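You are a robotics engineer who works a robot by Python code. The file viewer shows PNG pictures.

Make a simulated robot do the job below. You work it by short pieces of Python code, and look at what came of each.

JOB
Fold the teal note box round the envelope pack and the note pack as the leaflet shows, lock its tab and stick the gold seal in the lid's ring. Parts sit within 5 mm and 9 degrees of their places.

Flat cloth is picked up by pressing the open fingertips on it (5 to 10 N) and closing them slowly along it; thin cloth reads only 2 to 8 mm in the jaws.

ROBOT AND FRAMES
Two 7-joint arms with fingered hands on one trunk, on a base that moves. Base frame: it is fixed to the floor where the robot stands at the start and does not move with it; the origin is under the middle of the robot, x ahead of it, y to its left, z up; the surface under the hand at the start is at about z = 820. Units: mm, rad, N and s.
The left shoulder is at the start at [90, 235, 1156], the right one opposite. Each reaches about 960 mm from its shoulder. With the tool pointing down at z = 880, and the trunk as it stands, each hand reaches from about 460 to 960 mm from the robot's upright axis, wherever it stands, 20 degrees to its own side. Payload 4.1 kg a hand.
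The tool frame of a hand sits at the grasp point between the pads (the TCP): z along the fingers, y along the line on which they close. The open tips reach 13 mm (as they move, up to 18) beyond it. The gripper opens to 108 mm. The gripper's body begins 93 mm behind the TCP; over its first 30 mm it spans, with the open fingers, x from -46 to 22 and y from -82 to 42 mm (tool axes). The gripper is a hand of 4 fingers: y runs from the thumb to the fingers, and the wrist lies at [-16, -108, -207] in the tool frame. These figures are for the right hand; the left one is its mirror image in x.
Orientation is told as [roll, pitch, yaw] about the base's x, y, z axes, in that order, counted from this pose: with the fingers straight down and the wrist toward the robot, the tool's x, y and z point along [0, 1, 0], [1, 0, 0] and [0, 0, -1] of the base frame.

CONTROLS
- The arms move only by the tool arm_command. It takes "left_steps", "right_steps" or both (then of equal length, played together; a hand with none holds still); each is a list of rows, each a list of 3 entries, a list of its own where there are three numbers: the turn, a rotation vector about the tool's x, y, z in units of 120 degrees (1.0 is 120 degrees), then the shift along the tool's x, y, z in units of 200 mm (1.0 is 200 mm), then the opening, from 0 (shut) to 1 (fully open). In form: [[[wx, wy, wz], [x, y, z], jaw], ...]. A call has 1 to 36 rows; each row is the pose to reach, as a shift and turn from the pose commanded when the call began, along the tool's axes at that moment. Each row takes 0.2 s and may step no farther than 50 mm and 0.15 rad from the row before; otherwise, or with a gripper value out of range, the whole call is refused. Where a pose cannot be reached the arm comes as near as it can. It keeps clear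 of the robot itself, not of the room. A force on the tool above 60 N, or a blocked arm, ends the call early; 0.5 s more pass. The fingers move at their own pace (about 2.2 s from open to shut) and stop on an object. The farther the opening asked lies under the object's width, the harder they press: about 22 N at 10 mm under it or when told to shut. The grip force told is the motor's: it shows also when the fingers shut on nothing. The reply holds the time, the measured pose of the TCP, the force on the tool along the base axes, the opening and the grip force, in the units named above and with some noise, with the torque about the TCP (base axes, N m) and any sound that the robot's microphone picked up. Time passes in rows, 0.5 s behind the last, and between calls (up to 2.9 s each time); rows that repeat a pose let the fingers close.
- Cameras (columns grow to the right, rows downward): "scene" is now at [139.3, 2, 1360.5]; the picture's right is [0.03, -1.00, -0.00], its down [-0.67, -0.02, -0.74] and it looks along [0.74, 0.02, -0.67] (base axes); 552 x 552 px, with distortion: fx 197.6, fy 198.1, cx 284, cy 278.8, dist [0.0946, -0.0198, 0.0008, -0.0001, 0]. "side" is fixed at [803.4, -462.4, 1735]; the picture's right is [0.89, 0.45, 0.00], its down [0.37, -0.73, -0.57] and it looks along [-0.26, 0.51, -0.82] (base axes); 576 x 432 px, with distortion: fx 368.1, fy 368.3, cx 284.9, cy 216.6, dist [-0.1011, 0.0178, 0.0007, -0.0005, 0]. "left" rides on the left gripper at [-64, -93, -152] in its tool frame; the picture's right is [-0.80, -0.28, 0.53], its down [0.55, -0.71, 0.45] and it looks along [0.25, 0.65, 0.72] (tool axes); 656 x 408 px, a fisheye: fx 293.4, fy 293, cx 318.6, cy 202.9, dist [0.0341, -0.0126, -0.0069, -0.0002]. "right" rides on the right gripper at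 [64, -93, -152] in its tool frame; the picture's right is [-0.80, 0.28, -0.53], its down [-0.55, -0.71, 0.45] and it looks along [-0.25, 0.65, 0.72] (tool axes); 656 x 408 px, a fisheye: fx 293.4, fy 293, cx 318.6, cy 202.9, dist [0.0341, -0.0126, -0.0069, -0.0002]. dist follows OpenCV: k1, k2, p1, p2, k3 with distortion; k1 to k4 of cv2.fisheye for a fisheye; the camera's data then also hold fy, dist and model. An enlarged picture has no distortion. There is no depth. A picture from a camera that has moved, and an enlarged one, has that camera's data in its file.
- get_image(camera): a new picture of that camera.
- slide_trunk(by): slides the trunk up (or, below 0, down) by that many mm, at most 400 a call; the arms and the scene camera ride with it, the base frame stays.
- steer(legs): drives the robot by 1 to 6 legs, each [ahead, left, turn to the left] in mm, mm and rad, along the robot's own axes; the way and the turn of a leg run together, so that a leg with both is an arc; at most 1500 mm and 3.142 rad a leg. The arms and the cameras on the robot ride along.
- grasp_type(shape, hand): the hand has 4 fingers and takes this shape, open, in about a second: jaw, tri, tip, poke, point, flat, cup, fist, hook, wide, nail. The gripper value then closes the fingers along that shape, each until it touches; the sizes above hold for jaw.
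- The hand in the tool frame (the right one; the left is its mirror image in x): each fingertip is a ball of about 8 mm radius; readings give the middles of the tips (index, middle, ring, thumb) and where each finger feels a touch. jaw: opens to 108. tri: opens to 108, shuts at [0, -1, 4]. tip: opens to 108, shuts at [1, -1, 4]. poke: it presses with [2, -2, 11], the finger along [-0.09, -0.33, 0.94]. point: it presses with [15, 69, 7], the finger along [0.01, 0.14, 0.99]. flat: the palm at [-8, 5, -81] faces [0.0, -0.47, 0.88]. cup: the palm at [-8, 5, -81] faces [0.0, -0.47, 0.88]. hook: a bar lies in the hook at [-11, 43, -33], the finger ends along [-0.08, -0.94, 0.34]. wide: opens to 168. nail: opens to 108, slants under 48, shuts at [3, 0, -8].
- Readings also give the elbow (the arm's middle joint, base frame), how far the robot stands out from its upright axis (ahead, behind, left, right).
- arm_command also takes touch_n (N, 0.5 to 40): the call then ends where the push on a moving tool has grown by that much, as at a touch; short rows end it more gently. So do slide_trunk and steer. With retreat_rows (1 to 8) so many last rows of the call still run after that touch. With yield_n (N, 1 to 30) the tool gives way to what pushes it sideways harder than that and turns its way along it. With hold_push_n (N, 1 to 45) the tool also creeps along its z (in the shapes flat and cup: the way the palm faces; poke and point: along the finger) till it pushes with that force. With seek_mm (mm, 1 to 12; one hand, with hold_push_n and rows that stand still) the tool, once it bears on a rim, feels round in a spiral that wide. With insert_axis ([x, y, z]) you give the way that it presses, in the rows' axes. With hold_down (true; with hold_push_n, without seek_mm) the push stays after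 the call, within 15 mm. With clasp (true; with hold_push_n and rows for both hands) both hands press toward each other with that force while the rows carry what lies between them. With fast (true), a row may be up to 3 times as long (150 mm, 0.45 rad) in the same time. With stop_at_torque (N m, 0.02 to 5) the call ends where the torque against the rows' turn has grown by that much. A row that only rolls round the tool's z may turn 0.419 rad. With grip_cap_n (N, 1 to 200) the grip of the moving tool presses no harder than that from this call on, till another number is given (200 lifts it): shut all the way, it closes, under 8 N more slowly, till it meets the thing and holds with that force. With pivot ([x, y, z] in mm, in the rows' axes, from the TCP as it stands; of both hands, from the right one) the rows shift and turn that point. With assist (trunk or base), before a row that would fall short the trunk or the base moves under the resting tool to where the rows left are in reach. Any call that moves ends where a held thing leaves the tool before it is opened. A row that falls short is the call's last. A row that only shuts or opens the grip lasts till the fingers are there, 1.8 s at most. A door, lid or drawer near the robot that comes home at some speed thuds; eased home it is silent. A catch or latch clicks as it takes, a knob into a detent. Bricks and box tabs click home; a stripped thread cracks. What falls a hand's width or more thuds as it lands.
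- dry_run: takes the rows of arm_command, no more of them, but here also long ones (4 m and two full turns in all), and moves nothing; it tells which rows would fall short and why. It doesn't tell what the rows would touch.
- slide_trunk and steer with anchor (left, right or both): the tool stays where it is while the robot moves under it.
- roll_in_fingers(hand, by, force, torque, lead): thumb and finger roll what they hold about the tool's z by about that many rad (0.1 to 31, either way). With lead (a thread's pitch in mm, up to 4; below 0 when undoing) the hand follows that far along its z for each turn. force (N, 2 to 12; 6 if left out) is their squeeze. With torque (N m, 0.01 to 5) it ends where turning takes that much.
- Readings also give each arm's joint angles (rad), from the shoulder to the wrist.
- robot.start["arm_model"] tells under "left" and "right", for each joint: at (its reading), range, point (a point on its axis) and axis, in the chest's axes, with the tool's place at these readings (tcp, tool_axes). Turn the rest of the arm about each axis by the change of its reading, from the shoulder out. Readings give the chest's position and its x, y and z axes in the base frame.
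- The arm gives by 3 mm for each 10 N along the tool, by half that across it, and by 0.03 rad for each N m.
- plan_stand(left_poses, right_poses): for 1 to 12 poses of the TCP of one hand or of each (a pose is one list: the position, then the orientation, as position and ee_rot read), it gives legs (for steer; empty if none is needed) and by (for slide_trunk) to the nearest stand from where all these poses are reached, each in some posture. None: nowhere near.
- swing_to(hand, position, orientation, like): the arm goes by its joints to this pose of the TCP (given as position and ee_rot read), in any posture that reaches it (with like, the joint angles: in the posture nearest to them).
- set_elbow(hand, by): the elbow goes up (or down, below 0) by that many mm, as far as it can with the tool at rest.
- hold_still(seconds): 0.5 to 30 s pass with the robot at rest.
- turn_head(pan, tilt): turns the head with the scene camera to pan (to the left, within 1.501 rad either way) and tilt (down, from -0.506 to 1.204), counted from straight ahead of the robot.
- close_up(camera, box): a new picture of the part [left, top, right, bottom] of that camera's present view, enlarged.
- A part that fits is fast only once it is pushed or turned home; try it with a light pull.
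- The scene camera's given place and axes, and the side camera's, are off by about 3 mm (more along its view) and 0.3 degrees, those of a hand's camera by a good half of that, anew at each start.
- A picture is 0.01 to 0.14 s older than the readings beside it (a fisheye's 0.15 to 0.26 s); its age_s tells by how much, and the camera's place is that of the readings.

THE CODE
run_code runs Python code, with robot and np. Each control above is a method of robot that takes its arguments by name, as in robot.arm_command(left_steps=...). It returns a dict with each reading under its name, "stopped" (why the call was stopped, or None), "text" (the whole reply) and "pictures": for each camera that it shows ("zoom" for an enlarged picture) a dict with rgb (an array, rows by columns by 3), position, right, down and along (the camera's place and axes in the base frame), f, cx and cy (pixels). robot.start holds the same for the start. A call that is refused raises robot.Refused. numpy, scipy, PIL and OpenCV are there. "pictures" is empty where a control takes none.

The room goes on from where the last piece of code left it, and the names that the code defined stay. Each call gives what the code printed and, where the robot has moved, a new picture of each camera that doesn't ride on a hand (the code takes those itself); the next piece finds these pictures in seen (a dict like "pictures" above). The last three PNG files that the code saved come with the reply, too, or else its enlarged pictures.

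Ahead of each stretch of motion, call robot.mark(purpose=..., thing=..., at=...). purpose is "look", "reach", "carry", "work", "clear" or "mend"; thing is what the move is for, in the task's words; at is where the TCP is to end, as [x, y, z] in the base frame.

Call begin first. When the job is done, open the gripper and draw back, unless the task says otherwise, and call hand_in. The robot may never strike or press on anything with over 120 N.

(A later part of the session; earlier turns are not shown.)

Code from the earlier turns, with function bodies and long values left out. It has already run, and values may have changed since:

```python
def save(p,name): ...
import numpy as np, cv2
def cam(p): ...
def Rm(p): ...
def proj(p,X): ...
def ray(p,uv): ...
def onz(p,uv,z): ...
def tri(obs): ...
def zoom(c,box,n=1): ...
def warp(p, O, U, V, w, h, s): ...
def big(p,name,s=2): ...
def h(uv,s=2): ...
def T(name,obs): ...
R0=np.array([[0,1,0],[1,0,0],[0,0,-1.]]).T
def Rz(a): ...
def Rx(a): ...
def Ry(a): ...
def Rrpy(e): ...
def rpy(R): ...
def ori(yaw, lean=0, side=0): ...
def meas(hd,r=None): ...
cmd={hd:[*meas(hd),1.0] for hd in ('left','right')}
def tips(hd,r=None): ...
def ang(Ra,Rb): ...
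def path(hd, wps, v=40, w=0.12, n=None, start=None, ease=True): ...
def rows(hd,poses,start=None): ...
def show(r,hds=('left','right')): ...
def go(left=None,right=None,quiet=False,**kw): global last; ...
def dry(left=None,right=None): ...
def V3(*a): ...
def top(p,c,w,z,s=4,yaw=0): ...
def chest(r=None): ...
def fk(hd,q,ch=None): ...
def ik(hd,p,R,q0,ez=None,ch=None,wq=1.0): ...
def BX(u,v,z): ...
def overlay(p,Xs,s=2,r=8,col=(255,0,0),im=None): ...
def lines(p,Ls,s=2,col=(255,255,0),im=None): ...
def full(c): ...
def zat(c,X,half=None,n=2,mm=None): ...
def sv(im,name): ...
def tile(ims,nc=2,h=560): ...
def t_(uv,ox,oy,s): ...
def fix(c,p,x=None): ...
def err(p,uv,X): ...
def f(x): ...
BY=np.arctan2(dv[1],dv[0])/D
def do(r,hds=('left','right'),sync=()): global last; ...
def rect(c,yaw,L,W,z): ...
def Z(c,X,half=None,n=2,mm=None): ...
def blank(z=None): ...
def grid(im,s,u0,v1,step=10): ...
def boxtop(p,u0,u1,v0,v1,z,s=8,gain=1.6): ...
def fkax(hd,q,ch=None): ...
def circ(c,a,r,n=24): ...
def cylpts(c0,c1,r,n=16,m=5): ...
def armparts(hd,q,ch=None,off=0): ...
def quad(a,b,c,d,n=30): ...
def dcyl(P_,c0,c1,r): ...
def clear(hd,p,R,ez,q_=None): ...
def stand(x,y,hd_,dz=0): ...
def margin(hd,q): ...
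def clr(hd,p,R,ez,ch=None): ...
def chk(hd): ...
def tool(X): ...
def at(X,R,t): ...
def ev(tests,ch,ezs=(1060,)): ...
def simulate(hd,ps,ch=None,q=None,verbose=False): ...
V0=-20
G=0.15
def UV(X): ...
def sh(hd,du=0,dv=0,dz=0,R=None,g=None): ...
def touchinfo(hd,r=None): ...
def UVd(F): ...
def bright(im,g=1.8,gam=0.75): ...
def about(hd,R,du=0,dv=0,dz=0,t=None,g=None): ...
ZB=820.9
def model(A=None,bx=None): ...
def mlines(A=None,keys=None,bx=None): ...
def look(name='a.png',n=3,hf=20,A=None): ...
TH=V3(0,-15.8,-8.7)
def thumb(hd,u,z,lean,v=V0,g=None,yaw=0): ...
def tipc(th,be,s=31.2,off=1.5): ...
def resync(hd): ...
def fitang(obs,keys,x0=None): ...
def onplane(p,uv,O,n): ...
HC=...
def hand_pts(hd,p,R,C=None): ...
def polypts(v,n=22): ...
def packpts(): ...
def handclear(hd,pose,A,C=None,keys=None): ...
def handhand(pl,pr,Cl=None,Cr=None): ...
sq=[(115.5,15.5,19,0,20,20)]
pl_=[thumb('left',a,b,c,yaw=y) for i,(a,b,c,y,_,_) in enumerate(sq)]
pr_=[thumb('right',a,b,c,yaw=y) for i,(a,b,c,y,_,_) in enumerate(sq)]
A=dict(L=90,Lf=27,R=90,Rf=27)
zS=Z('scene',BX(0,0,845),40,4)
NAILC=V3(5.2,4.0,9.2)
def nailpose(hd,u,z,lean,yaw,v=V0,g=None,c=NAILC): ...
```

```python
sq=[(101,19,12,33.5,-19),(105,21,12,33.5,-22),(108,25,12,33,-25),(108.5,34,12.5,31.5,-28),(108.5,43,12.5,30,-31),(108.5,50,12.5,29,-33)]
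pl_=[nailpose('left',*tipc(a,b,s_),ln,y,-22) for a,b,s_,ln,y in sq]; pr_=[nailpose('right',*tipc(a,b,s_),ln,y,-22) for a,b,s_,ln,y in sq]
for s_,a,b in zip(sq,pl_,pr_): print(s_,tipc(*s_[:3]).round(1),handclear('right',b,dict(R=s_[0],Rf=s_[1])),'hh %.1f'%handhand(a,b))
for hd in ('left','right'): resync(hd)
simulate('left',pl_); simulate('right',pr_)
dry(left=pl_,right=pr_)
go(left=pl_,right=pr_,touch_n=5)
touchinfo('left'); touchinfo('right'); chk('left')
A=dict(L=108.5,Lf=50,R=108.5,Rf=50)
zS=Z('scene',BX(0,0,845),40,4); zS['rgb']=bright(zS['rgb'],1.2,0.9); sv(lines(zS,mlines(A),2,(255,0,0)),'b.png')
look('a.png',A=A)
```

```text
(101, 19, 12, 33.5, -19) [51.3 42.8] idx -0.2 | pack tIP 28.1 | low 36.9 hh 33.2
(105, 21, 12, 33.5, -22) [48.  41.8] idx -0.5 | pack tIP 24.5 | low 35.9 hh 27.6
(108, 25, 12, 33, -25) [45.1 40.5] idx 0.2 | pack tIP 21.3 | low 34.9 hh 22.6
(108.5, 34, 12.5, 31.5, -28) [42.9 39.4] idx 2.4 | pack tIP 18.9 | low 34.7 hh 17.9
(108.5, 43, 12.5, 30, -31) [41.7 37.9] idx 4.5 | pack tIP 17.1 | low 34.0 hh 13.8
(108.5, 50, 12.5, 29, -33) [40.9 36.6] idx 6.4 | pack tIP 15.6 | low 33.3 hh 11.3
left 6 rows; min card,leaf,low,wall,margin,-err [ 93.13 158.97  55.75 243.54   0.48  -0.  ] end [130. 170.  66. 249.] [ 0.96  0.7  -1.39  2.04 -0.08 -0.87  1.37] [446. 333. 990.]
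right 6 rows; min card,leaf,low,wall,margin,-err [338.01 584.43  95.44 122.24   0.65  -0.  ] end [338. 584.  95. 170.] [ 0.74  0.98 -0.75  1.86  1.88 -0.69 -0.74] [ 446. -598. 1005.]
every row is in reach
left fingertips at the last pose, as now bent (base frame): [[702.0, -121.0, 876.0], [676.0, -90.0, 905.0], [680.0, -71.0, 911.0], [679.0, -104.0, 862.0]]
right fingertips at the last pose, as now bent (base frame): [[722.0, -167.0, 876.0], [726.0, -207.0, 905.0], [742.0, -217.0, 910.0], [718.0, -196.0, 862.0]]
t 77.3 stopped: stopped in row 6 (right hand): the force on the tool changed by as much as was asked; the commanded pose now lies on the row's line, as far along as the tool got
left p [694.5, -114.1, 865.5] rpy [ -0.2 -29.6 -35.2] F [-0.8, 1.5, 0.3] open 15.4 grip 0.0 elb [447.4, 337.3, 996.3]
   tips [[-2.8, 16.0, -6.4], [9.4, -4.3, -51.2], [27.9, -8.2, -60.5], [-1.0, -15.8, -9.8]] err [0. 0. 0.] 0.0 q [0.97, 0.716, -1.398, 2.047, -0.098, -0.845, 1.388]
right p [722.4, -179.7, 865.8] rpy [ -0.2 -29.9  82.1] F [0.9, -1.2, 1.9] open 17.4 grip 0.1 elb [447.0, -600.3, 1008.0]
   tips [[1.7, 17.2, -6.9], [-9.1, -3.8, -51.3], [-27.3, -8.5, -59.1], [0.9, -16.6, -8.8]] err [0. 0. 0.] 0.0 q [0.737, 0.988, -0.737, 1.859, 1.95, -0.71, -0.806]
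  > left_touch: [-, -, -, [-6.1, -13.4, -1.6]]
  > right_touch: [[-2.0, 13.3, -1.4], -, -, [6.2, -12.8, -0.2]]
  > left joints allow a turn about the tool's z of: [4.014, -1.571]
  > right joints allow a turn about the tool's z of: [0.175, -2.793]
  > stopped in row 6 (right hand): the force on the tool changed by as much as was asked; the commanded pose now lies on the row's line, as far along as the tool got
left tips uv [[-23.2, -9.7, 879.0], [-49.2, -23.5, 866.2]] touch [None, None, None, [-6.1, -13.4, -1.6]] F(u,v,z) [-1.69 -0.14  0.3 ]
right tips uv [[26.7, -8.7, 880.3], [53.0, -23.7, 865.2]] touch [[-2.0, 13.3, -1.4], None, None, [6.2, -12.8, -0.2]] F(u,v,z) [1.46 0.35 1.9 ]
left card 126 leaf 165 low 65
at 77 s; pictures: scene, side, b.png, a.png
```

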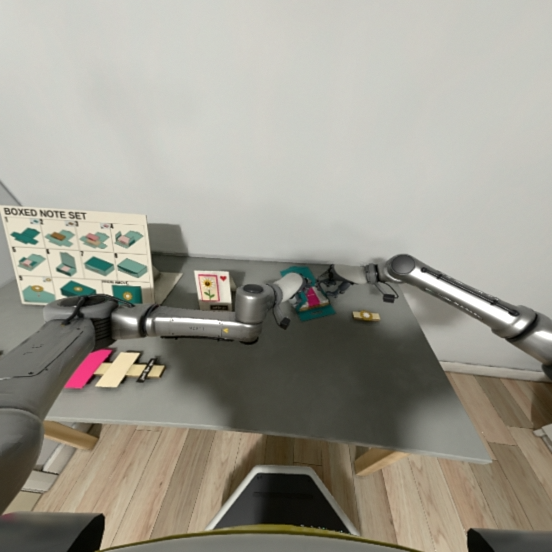

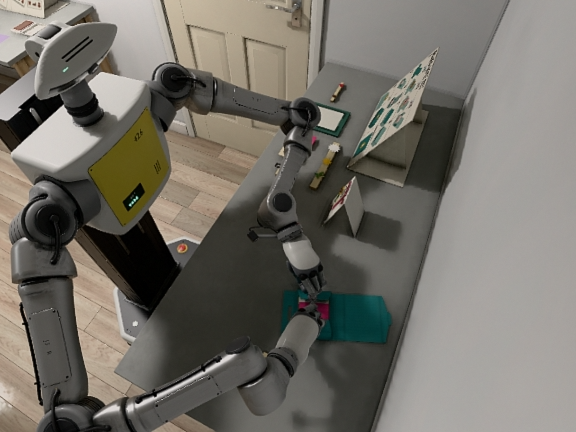

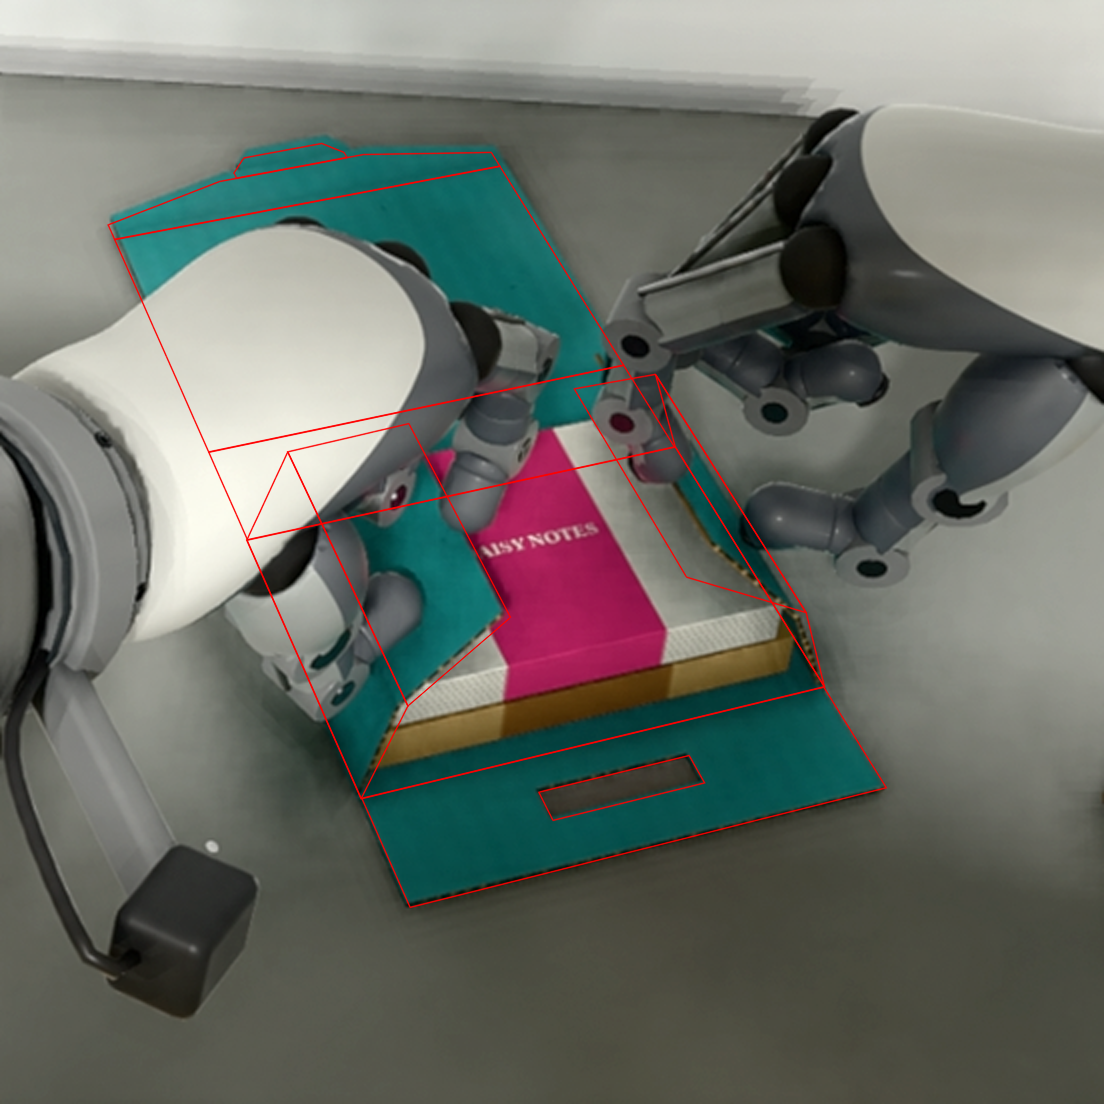

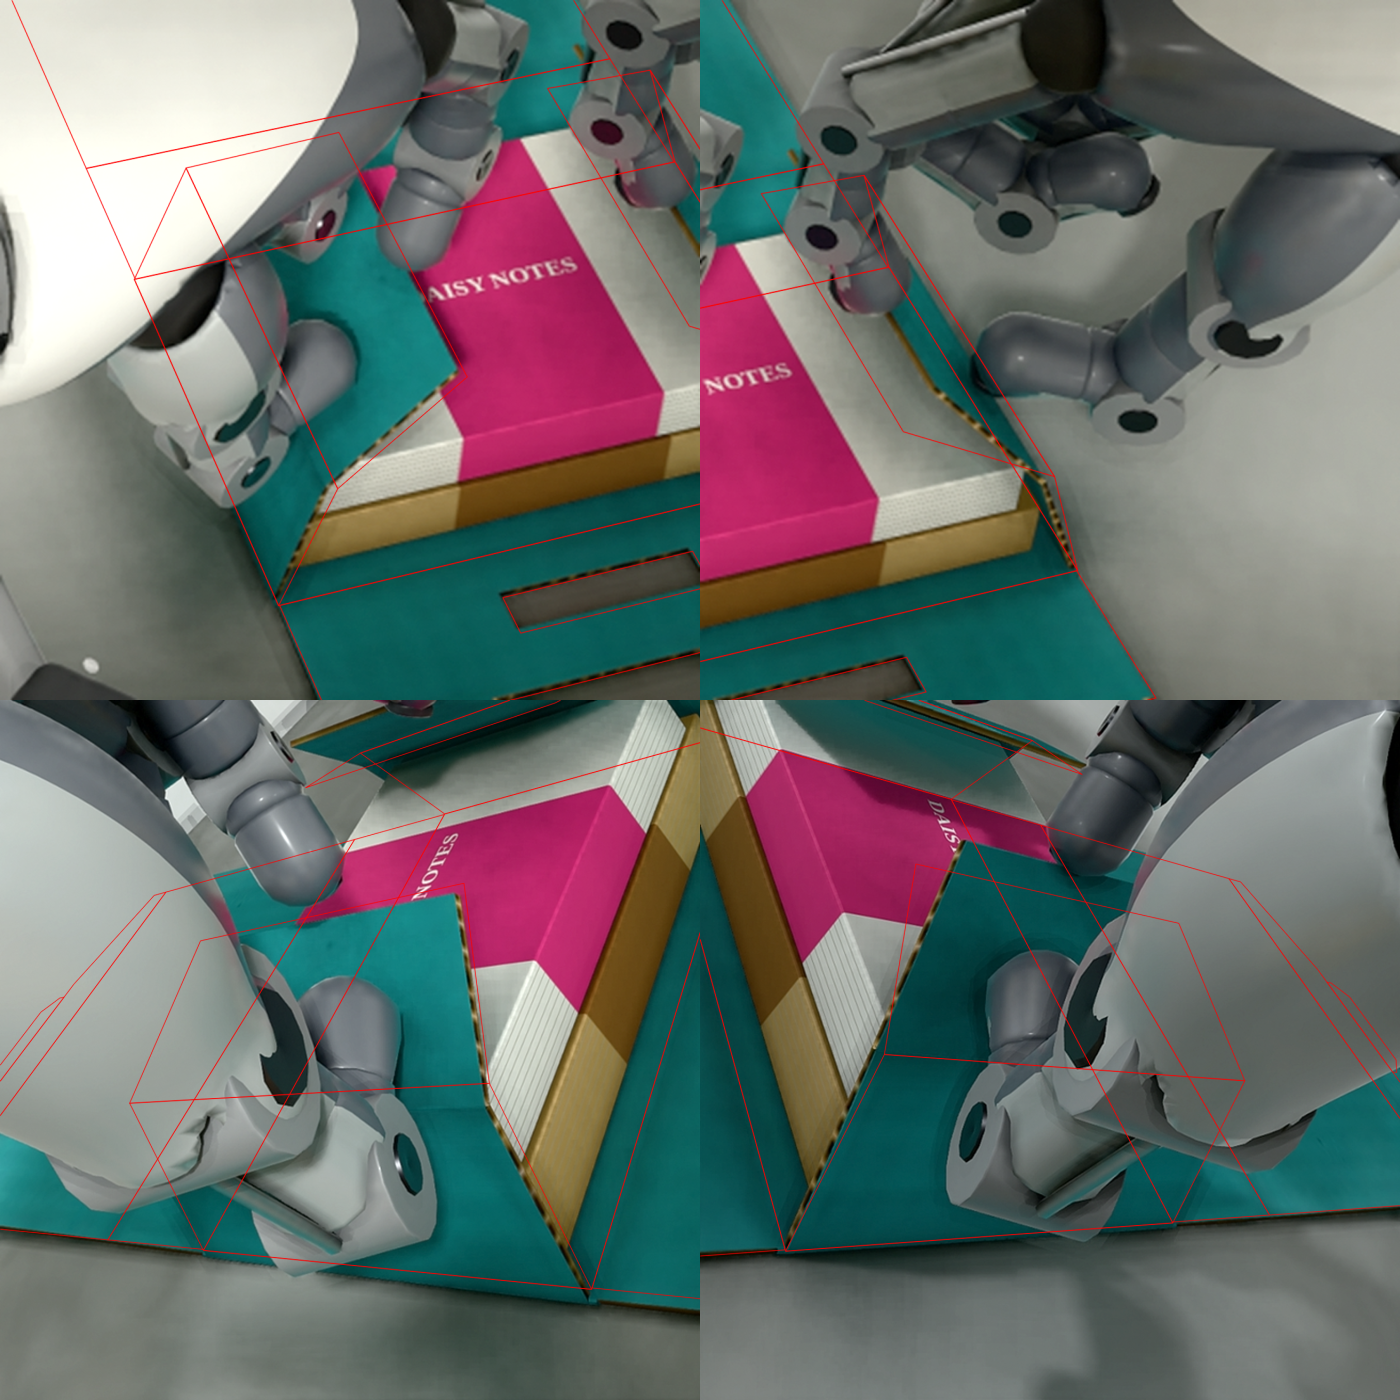

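```python
robot.mark(purpose='work',thing='left dust flap of the note box',at=BX(-30,-12,858).tolist())
sq=[(107,52,12.5,28,-33),(106,58,13,26,-33),(104,66,14,23,-33),(101,76,15,20,-33),(97,86,16,17,-33),(92,96,17,14,-33),(88,103,17.5,12.5,-33),(87,104.5,17.5,12,-33)]
pl_=[nailpose('left',*tipc(a,b,s_),ln,y,-22) for a,b,s_,ln,y in sq]
rq=[(55,50,30),(60,57,30),(67,63,28),(73,66,26),(76,67,24),(77,67,23),(77,67,22),(77,67,22)]
pr_=[thumb('right',u,z,ln,-22,yaw=-31) for u,z,ln in rq]
for s_,a,b in zip(sq,pl_,pr_): print(s_,tipc(*s_[:3]).round(1),handclear('left',a,dict(L=s_[0],Lf=s_[1],R=97,Rf=12)),'hh %.1f'%handhand(a,b),'R:',handclear('right',b,dict(R=97,Rf=12)))
for hd in ('left','right'): resync(hd)
simulate('left',pl_); simulate('right',pr_)
go(left=pl_,right=pr_,touch_n=5)
touchinfo('left'); touchinfo('right'); chk('left')
A=dict(L=87,Lf=104.5,R=96,Rf=15)
zS=Z('scene',BX(0,0,845),40,4); zS['rgb']=bright(zS['rgb'],1.2,0.9); sv(lines(zS,mlines(A),2,(255,0,0)),'b.png')
look('a.png',A=A)
```

```text
(107, 52, 12.5, 28, -33) [41.6 36.8] idx 6.1 | pack tIP 16.6 | low 34.0 hh 17.1 R: idx 9.8 | pack tIP 23.8 | low 40.1
(106, 58, 13, 26, -33) [41.2 36.1] idx 7.1 | pack tIP 16.4 | low 34.4 hh 21.1 R: idx 8.0 | pack tIP 32.2 | low 47.1
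(104, 66, 14, 23, -33) [40.9 35.2] idx 7.9 | pack tIP 16.5 | low 35.3 hh 22.9 R: idx 7.9 | pack idx 41.6 | low 54.0
(101, 76, 15, 20, -33) [41.1 34. ] idx 8.9 | pack idx 15.7 | low 35.7 hh 25.6 R: idx 8.5 | pack idx 43.6 | low 57.8
(97, 86, 16, 17, -33) [42.2 32.7] tIP 9.4 | pack idx 13.2 | low 36.0 hh 26.7 R: idx 8.5 | pack idx 43.5 | low 59.7
(92, 96, 17, 14, -33) [44.  31.4] tIP 8.3 | pack idx 10.6 | low 36.3 hh 27.2 R: idx 8.0 | pack idx 43.0 | low 60.1
(88, 103, 17.5, 12.5, -33) [45.9 30.4] tIP 7.6 | pack idx 8.9 | low 36.1 hh 27.8 R: idx 7.5 | pack idx 42.5 | low 60.5
(87, 104.5, 17.5, 12, -33) [46.4 30.2] tIP 7.6 | pack idx 8.5 | low 36.2 hh 28.1 R: idx 7.5 | pack idx 42.5 | low 60.5
left 8 rows; min card,leaf,low,wall,margin,-err [123.65 170.72  69.42 224.71   0.47  -0.  ] end [124. 182.  97. 225.] [ 1.2   0.71 -1.49  2.04  0.39 -0.95  1.29] [ 487.  314. 1067.]
right 8 rows; min card,leaf,low,wall,margin,-err [344.98 591.29 102.27 150.82   0.68  -0.  ] end [353. 597. 123. 151.] [ 0.85  1.03 -0.79  1.83  1.9  -0.81 -0.7 ] [ 461. -601. 1042.]
t 79.6 stopped: None
left p [693.3, -108.6, 852.7] rpy [  0.  -12.1 -33.7] F [-0.2, -0.3, 1.4] open 16.2 grip 0.1 elb [490.5, 316.4, 1064.5]
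   tips [[-2.8, 16.0, -6.4], [9.4, -4.3, -51.2], [27.9, -8.2, -60.5], [-1.0, -15.8, -9.8]] err [-0.3 -0.5 -1.4] 0.15 q [1.192, 0.707, -1.48, 2.056, 0.384, -0.97, 1.286]
right p [733.2, -201.2, 885.3] rpy [ -0.1 -22.3  82.2] F [0.3, 0.3, -0.7] open 16.6 grip 0.1 elb [458.9, -604.3, 1042.3]
   tips [[2.0, 15.8, -7.7], [-9.1, -3.8, -51.3], [-27.3, -8.5, -59.1], [0.9, -16.6, -8.8]] err [ 0.9  0.6 -0.5] 0.31 q [0.831, 1.04, -0.778, 1.861, 1.892, -0.799, -0.689]
  > left_touch: [[-6.0, 12.7, 1.2], -, -, [-6.2, -12.1, 0.6]]
  > left joints allow a turn about the tool's z of: [3.84, -1.92]
  > right joints allow a turn about the tool's z of: [0.349, -2.793]
left tips uv [[-25.9, -6.4, 862.3], [-53.5, -22.2, 859.0]] touch [[-6.0, 12.7, 1.2], None, None, [-6.2, -12.1, 0.6]] F(u,v,z) [ 0.2 -0.3  1.4]
right tips uv [[50.4, -7.4, 898.4], [77.0, -22.2, 887.1]] touch None F(u,v,z) [-0.16  0.39 -0.7 ]
left card 119 leaf 176 low 95
at 80 s; pictures: scene, side, b.png, a.png
```

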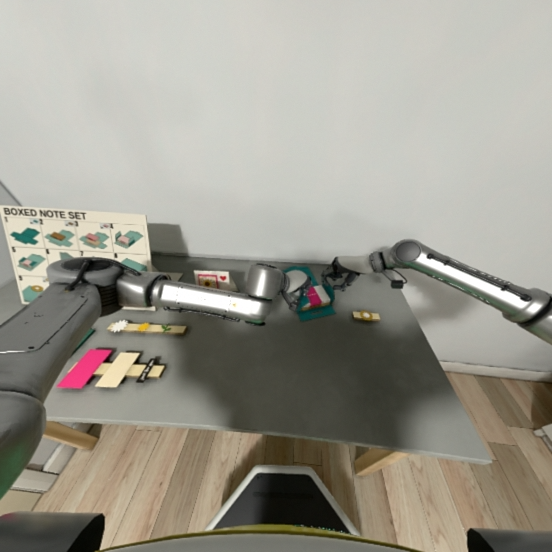

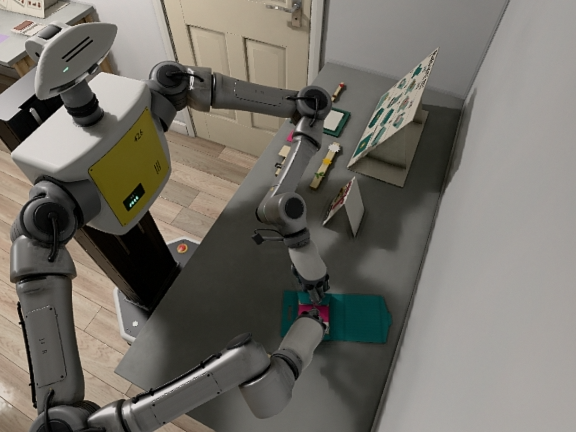

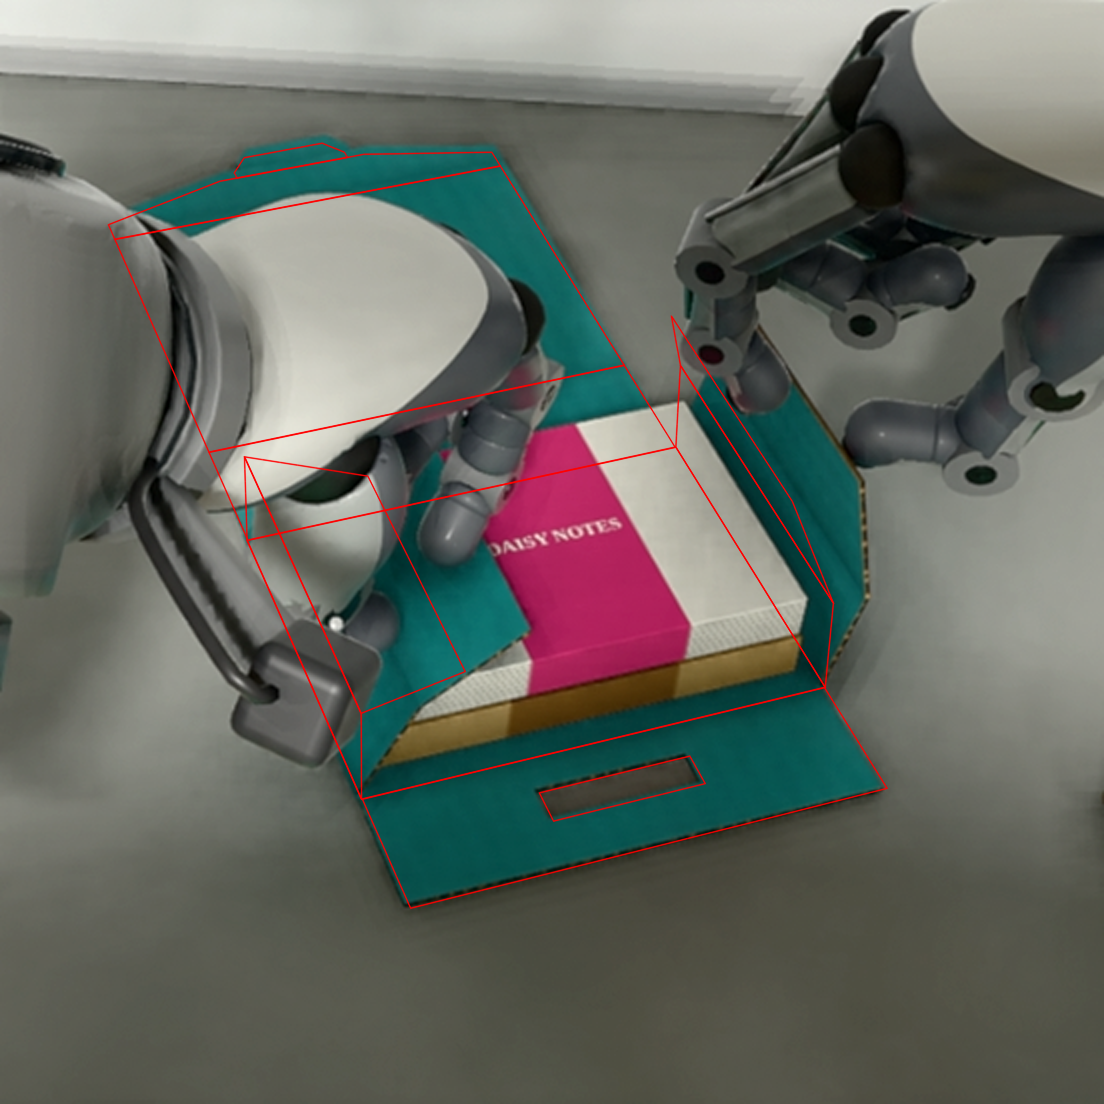

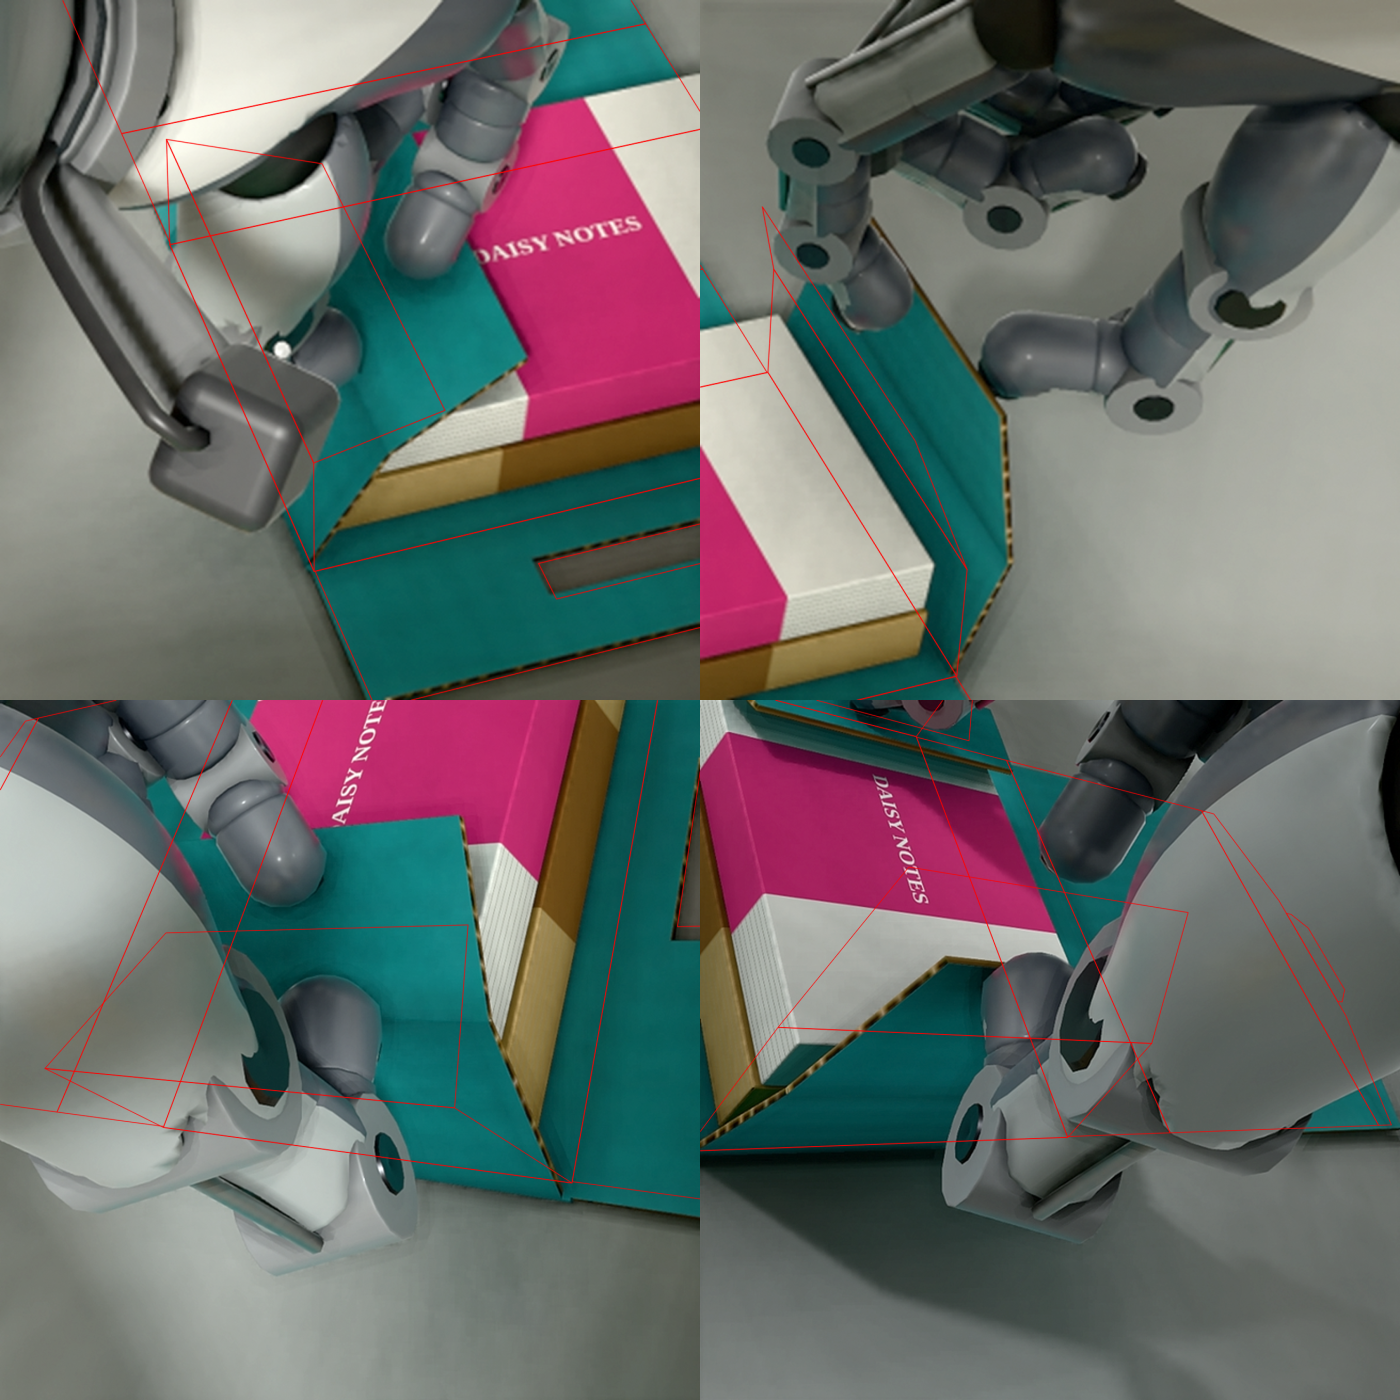

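```python
fitang([(zS,'L',1,h((417,712))),(zS,'Lf',1,h((527,632))),(zS,'R',1,h((864,598))),(zS,'Rf',1,h((860,481)))],['L','Lf','R','Rf'],[110,60,80,15])
print('note FR top',UV(onz(zS,h((807,600)),847.3)),'BR',UV(onz(zS,h((684,402)),847.3)))
print('env FR top',UV(onz(zS,h((803,637)),833.2)))
print('front corners',UV(onz(zS,[h((410,904)),h((886,785))],ZB)))
print('lip R, tab R',UV(onz(zS,[h((496,146)),h((327,135))],ZB)))
zD=Z('side',BX(20,60,830),48,4); zD['rgb']=bright(zD['rgb'],1.3,0.85); sv(lines(zD,mlines(),2,(255,0,0)),'a.png')
zR=Z('right',BX(0,-10,840),n=3,mm=75); zR['rgb']=bright(zR['rgb'],1.3,0.85); sv(lines(zR,mlines(),1.6,(255,0,0)),'b.png')
```

```text
{'L': np.float64(113.9), 'Lf': np.float64(55.3), 'R': np.float64(81.0), 'Rf': np.float64(12.5)} [ 0.5 -1.3 -0.4  0.  -0.  -0.5 -0.  -0.1]
note FR top [[ 56.3 -37.5 847.3]] BR [[ 57.   36.3 847.3]]
env FR top [[ 57.7 -37.5 833.2]]
front corners [[-61.7 -77.4 820.9]
 [ 62.2 -77.6 820.9]]
lip R, tab R [[ 64.4 183.3 820.9]
 [ 15.6 203.5 820.9]]
at 80 s; pictures: a.png, b.png
```

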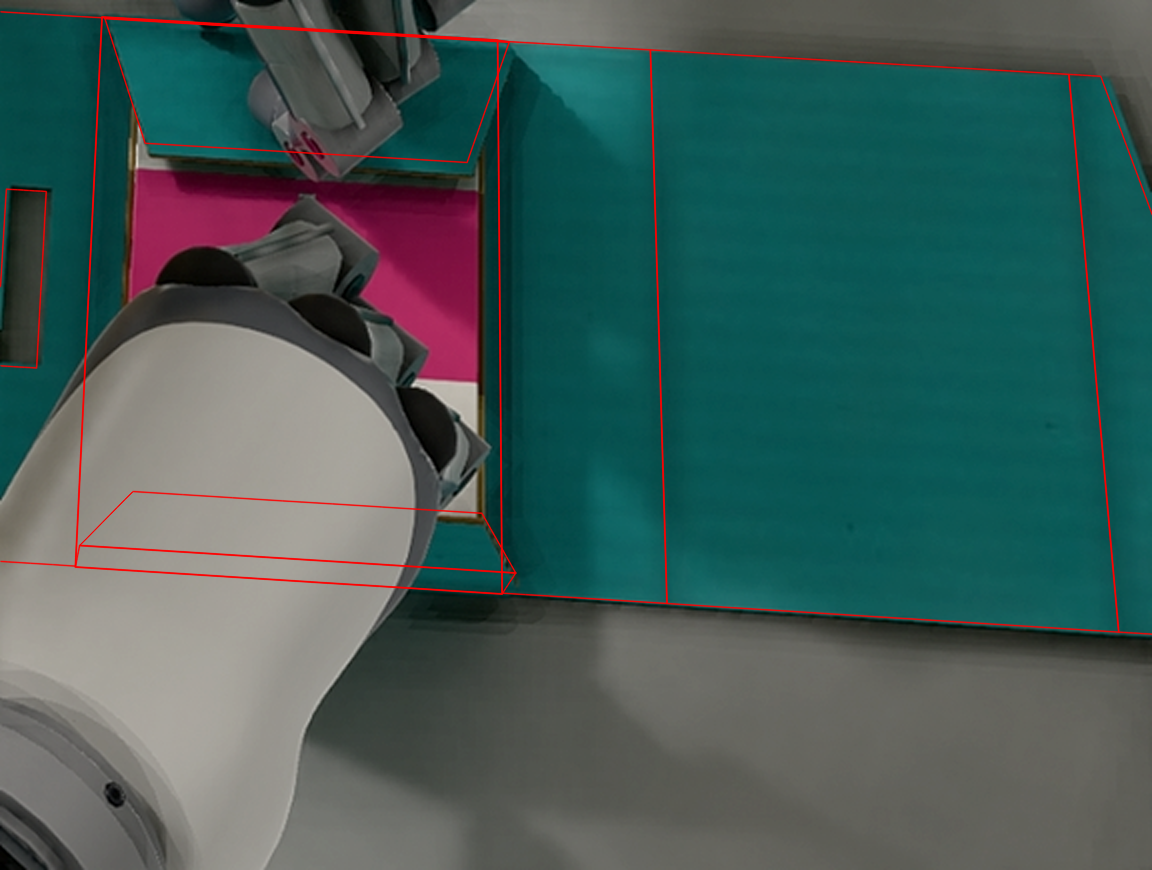

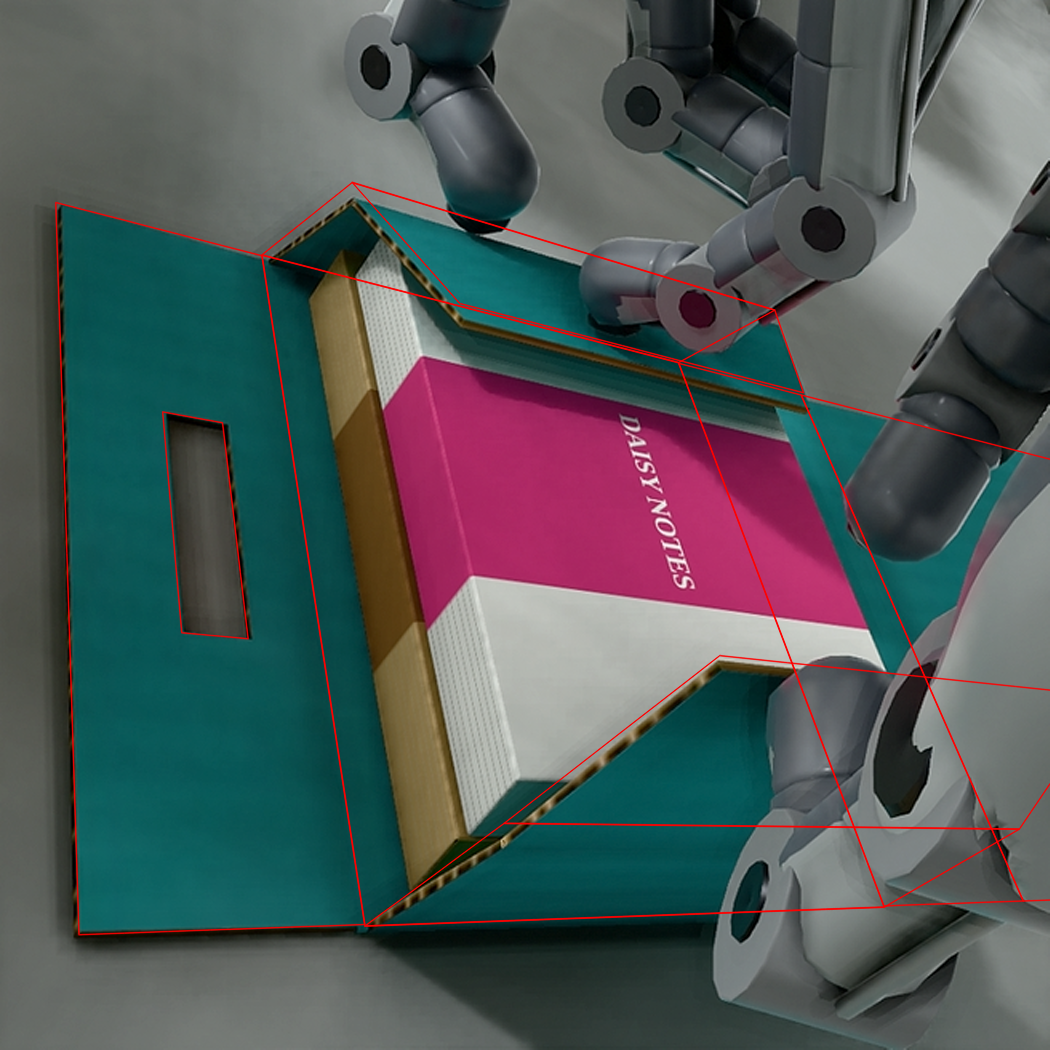

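```python
def ori2(hd,yaw,lean,side):
    # yaw (toward the other hand), lean, then side tilt (wrist outward) in the box frame
    sg=1 if hd=='right' else -1
    return Rz(BY+sg*yaw)@Rx(sg*side)@R0@Rx(-lean)
print(UVd(ori2('right',0,0,25)[:,2]),UVd(ori2('left',0,0,25)[:,2]),UVd(ori2('right',12,22,25)@V3(-0.09,-0.33,0.94)))
PK=V3(2.5,0.5,3.5)
def poke(hd,u,v,z,R,g=1.0):
    return (at(BX(u,v,ZB+z),R,PK*V3(1 if hd=='right' else -1,1,1)),R,g)
def armarm(ql,qr):
    A=armparts('left',ql); B=armparts('right',qr); best=(1e9,)
    for ka,a in A.items():
        Pa=cylpts(*a)
        for kb,b in B.items():
            d=dcyl(Pa,*b)
            if d<best[0]: best=(round(d),ka,kb)
    return best
PR=ori2('right',12,22,22); PL=ori2('left',12,22,22)
for hd in ('left','right'): resync(hd)
pl_=path('left',[(sh('left',du=-4,dz=16)[0],None,None),(sh('left',du=-20,dz=42)[0],ori2('left',40,16,8),None),poke('left',-78,-3,88,PL,G)],v=20,w=0.1)
pr_=path('right',[(sh('right',du=8,dz=14)[0],None,None),poke('right',88,-3,88,PR,G)],n=len(pl_))
ql=simulate('left',pl_); qr=simulate('right',pr_); print(armarm(ql,qr))
ql2=simulate('left',[poke('left',-u,0,z,PL) for u,z in ((60,60),(42,48),(48,40))],q=ql); qr2=simulate('right',[poke('right',u,0,z,PR) for u,z in ((60,60),(42,48),(48,40))],q=qr); print(armarm(ql2,qr2))
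print([round(handhand(a,b)) for a,b in zip(pl_,pr_)])
for a,b in zip(pl_,pr_): print(handclear('left',a,dict(L=83,Lf=36)),'  ',handclear('right',b,dict(L=83,Lf=36)),UV(a[0]+a[1]@TH),UV(b[0]+b[1]@TH))
```

```text
[-0.42 -0.   -0.91] [ 0.42  0.   -0.91] [-0.34 -0.03 -0.94]
left 13 rows; min card,leaf,low,wall,margin,-err [124.3  170.73  93.7  225.6    0.3   -0.  ] end [128. 171.  94. 283.] [ 0.97  0.6  -1.31  2.2  -0.   -1.65  1.97] [460. 299. 978.]
right 13 rows; min card,leaf,low,wall,margin,-err [356.75 599.76 116.34 148.93   0.43  -0.01] end [382. 625. 116. 159.] [ 0.59  1.02 -0.66  2.08  0.89 -0.69  0.77] [ 406. -622.  986.]
(157, 'cam', 'cam')
left 3 rows; min card,leaf,low,wall,margin,-err [124.69 169.66  61.53 266.2    0.4   -0.  ] end [126. 170.  62. 269.] [ 0.94  0.52 -1.37  2.05 -0.08 -1.57  2.01] [460. 274. 956.]
right 3 rows; min card,leaf,low,wall,margin,-err [335.88 581.53  66.97 167.58   0.44  -0.  ] end [342. 587.  67. 172.] [ 0.52  0.88 -0.7   2.06  0.71 -0.71  0.8 ] [ 402. -592.  937.]
(87, 'cam', 'cam')
[33, 41, 53, 67, 81, 95, 109, 120, 131, 141, 151, 156, 158]
mDIP 1.7 | pack idx 11.3 | low 38.8    idx 14.9 | pack idx 48.3 | low 66.1 [[-54.8 -21.3 862. ]] [[ 80.2 -21.1 893.6]]
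mDIP 10.7 | pack idx 22.0 | low 49.5    idx 20.8 | pack idx 57.2 | low 74.4 [[-57.5 -21.3 872.7]] [[ 85.8 -21.  902. ]]
idx 8.9 | pack idx 32.3 | low 58.5    idx 23.0 | pack idx 60.6 | low 76.3 [[-61.3 -22.4 882.3]] [[ 89.3 -21.  904.3]]
idx 10.4 | pack idx 40.7 | low 65.7    idx 25.6 | pack idx 64.0 | low 78.0 [[-65.3 -23.8 890. ]] [[ 92.4 -20.9 906.4]]
idx 14.4 | pack idx 46.9 | low 70.8    idx 28.3 | pack idx 67.0 | low 79.4 [[-68.9 -24.8 895.7]] [[ 94.8 -20.9 908. ]]
idx 18.7 | pack idx 51.6 | low 74.3    idx 30.7 | pack idx 69.5 | low 80.5 [[-72.1 -24.9 899.8]] [[ 96.5 -20.8 909.4]]
idx 23.6 | pack idx 56.1 | low 77.1    idx 33.0 | pack idx 71.7 | low 81.4 [[-74.9 -24.7 903.3]] [[ 97.7 -20.8 910.4]]
idx 28.8 | pack idx 60.5 | low 79.7    idx 34.9 | pack idx 73.5 | low 82.1 [[-77.6 -24.3 906.6]] [[ 98.3 -20.8 911.2]]
idx 33.8 | pack idx 64.7 | low 81.9    idx 36.4 | pack idx 74.9 | low 82.8 [[-80.1 -23.7 909.4]] [[ 98.4 -20.9 911.8]]
idx 38.4 | pack tIP 68.3 | low 83.5    idx 37.6 | pack idx 76.0 | low 83.3 [[-82.5 -23.  911.4]] [[ 98.  -21.  912.3]]
idx 42.0 | pack tIP 69.1 | low 84.2    idx 38.5 | pack tIP 76.0 | low 83.8 [[-84.6 -22.2 912.6]] [[ 97.2 -21.2 912.6]]
idx 44.0 | pack tIP 69.2 | low 84.3    idx 38.9 | pack tIP 75.2 | low 84.1 [[-85.9 -21.6 912.8]] [[ 96.5 -21.3 912.7]]
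idx 44.5 | pack tIP 69.1 | low 84.2    idx 39.0 | pack tIP 74.9 | low 84.2 [[-86.3 -21.4 912.8]] [[ 96.3 -21.4 912.8]]
at 80 s; pictures: none, as the robot has not moved
```

```python
robot.mark(purpose='reach',thing='dust flaps of the note box',at=BX(75,0,880).tolist())
go(left=pl_,right=pr_)
do(robot.grasp_type(shape='poke',hand='left'),('left',)); do(robot.grasp_type(shape='poke',hand='right'),('right',))
cmd['left'][2]=cmd['right'][2]=1.0
chk('left'); chk('right'); touchinfo('left'); touchinfo('right')
zS=Z('scene',BX(0,0,860),46,4); zS['rgb']=bright(zS['rgb'],1.2,0.9); sv(overlay(zS,np.r_[tips('left'),tips('right')],im=lines(zS,mlines(dict(L=83,Lf=36)),2,(255,0,0)),col=(255,255,0)),'b.png')
zD=Z('side',BX(0,0,850),60,4); zD['rgb']=bright(zD['rgb'],1.3,0.85); sv(lines(zD,mlines(dict(L=83,Lf=36)),2,(255,0,0)),'a.png')
```

```text
t 82.6 stopped: None
left p [683.5, -65.7, 910.5] rpy [-23.  -20.6  19.8] F [-0.6, 1.1, 0.9] open 16.2 grip 0.0 elb [464.0, 300.6, 982.8]
   tips [[-2.8, 16.0, -6.4], [9.4, -4.3, -51.2], [27.9, -8.2, -60.5], [-1.2, -17.8, -8.9]] err [-0.3  0.9 -0.3] 0.59 q [0.986, 0.602, -1.323, 2.22, -0.002, -1.67, 1.979]
right p [751.7, -226.1, 909.7] rpy [ 23.9 -20.3  26.6] F [-0.7, -0.2, 0.6] open 16.6 grip 0.0 elb [406.3, -632.3, 1002.3]
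   tips [[2.0, 15.8, -7.7], [-9.1, -3.8, -51.3], [-27.3, -8.5, -59.1], [0.9, -16.6, -8.8]] err [-0.6 -0.1 -1.1] 0.41 q [0.613, 1.077, -0.733, 2.096, 0.866, -0.623, 0.834]
  > left joints allow a turn about the tool's z of: [5.411, -0.524]
  > right joints allow a turn about the tool's z of: [2.269, -0.349]
t 84.2 stopped: None
left p [683.3, -65.8, 910.5] rpy [-23.1 -20.6  19.7] F [-0.3, 0.3, -0.5] open 0.0 grip 0.0 elb [464.0, 300.6, 982.8]
   tips [[-2.1, 7.2, 4.5], [9.9, -3.8, -47.9], [26.8, -8.1, -55.2], [-6.8, -2.1, -44.0]] err [-0.5  0.8 -0.3] 0.49 q [0.986, 0.602, -1.323, 2.22, -0.002, -1.67, 1.979]
t 85.8 stopped: None
right p [751.6, -226.2, 909.8] rpy [ 23.8 -20.4  26.8] F [0.5, 0.3, -0.3] open 0.0 grip 0.1 elb [406.3, -632.3, 1002.3]
   tips [[2.2, 3.3, 4.6], [-10.5, -4.2, -45.4], [-27.4, -8.5, -55.2], [6.3, -1.3, -42.1]] err [-0.7 -0.2 -1. ] 0.35 q [0.613, 1.077, -0.733, 2.096, 0.866, -0.623, 0.834]
left card 128 leaf 165 low 94
right card 383 leaf 626 low 131
left tips uv [[-79.7, -3.3, 909.4], [-94.9, -22.4, 949.1]] touch None F(u,v,z) [-0.24  0.21  0.2 ]
right tips uv [[87.6, -0.7, 907.8], [103.8, -19.5, 947.8]] touch None F(u,v,z) [-0.08  0.58 -0.3 ]
at 86 s; pictures: scene, side, b.png, a.png
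```

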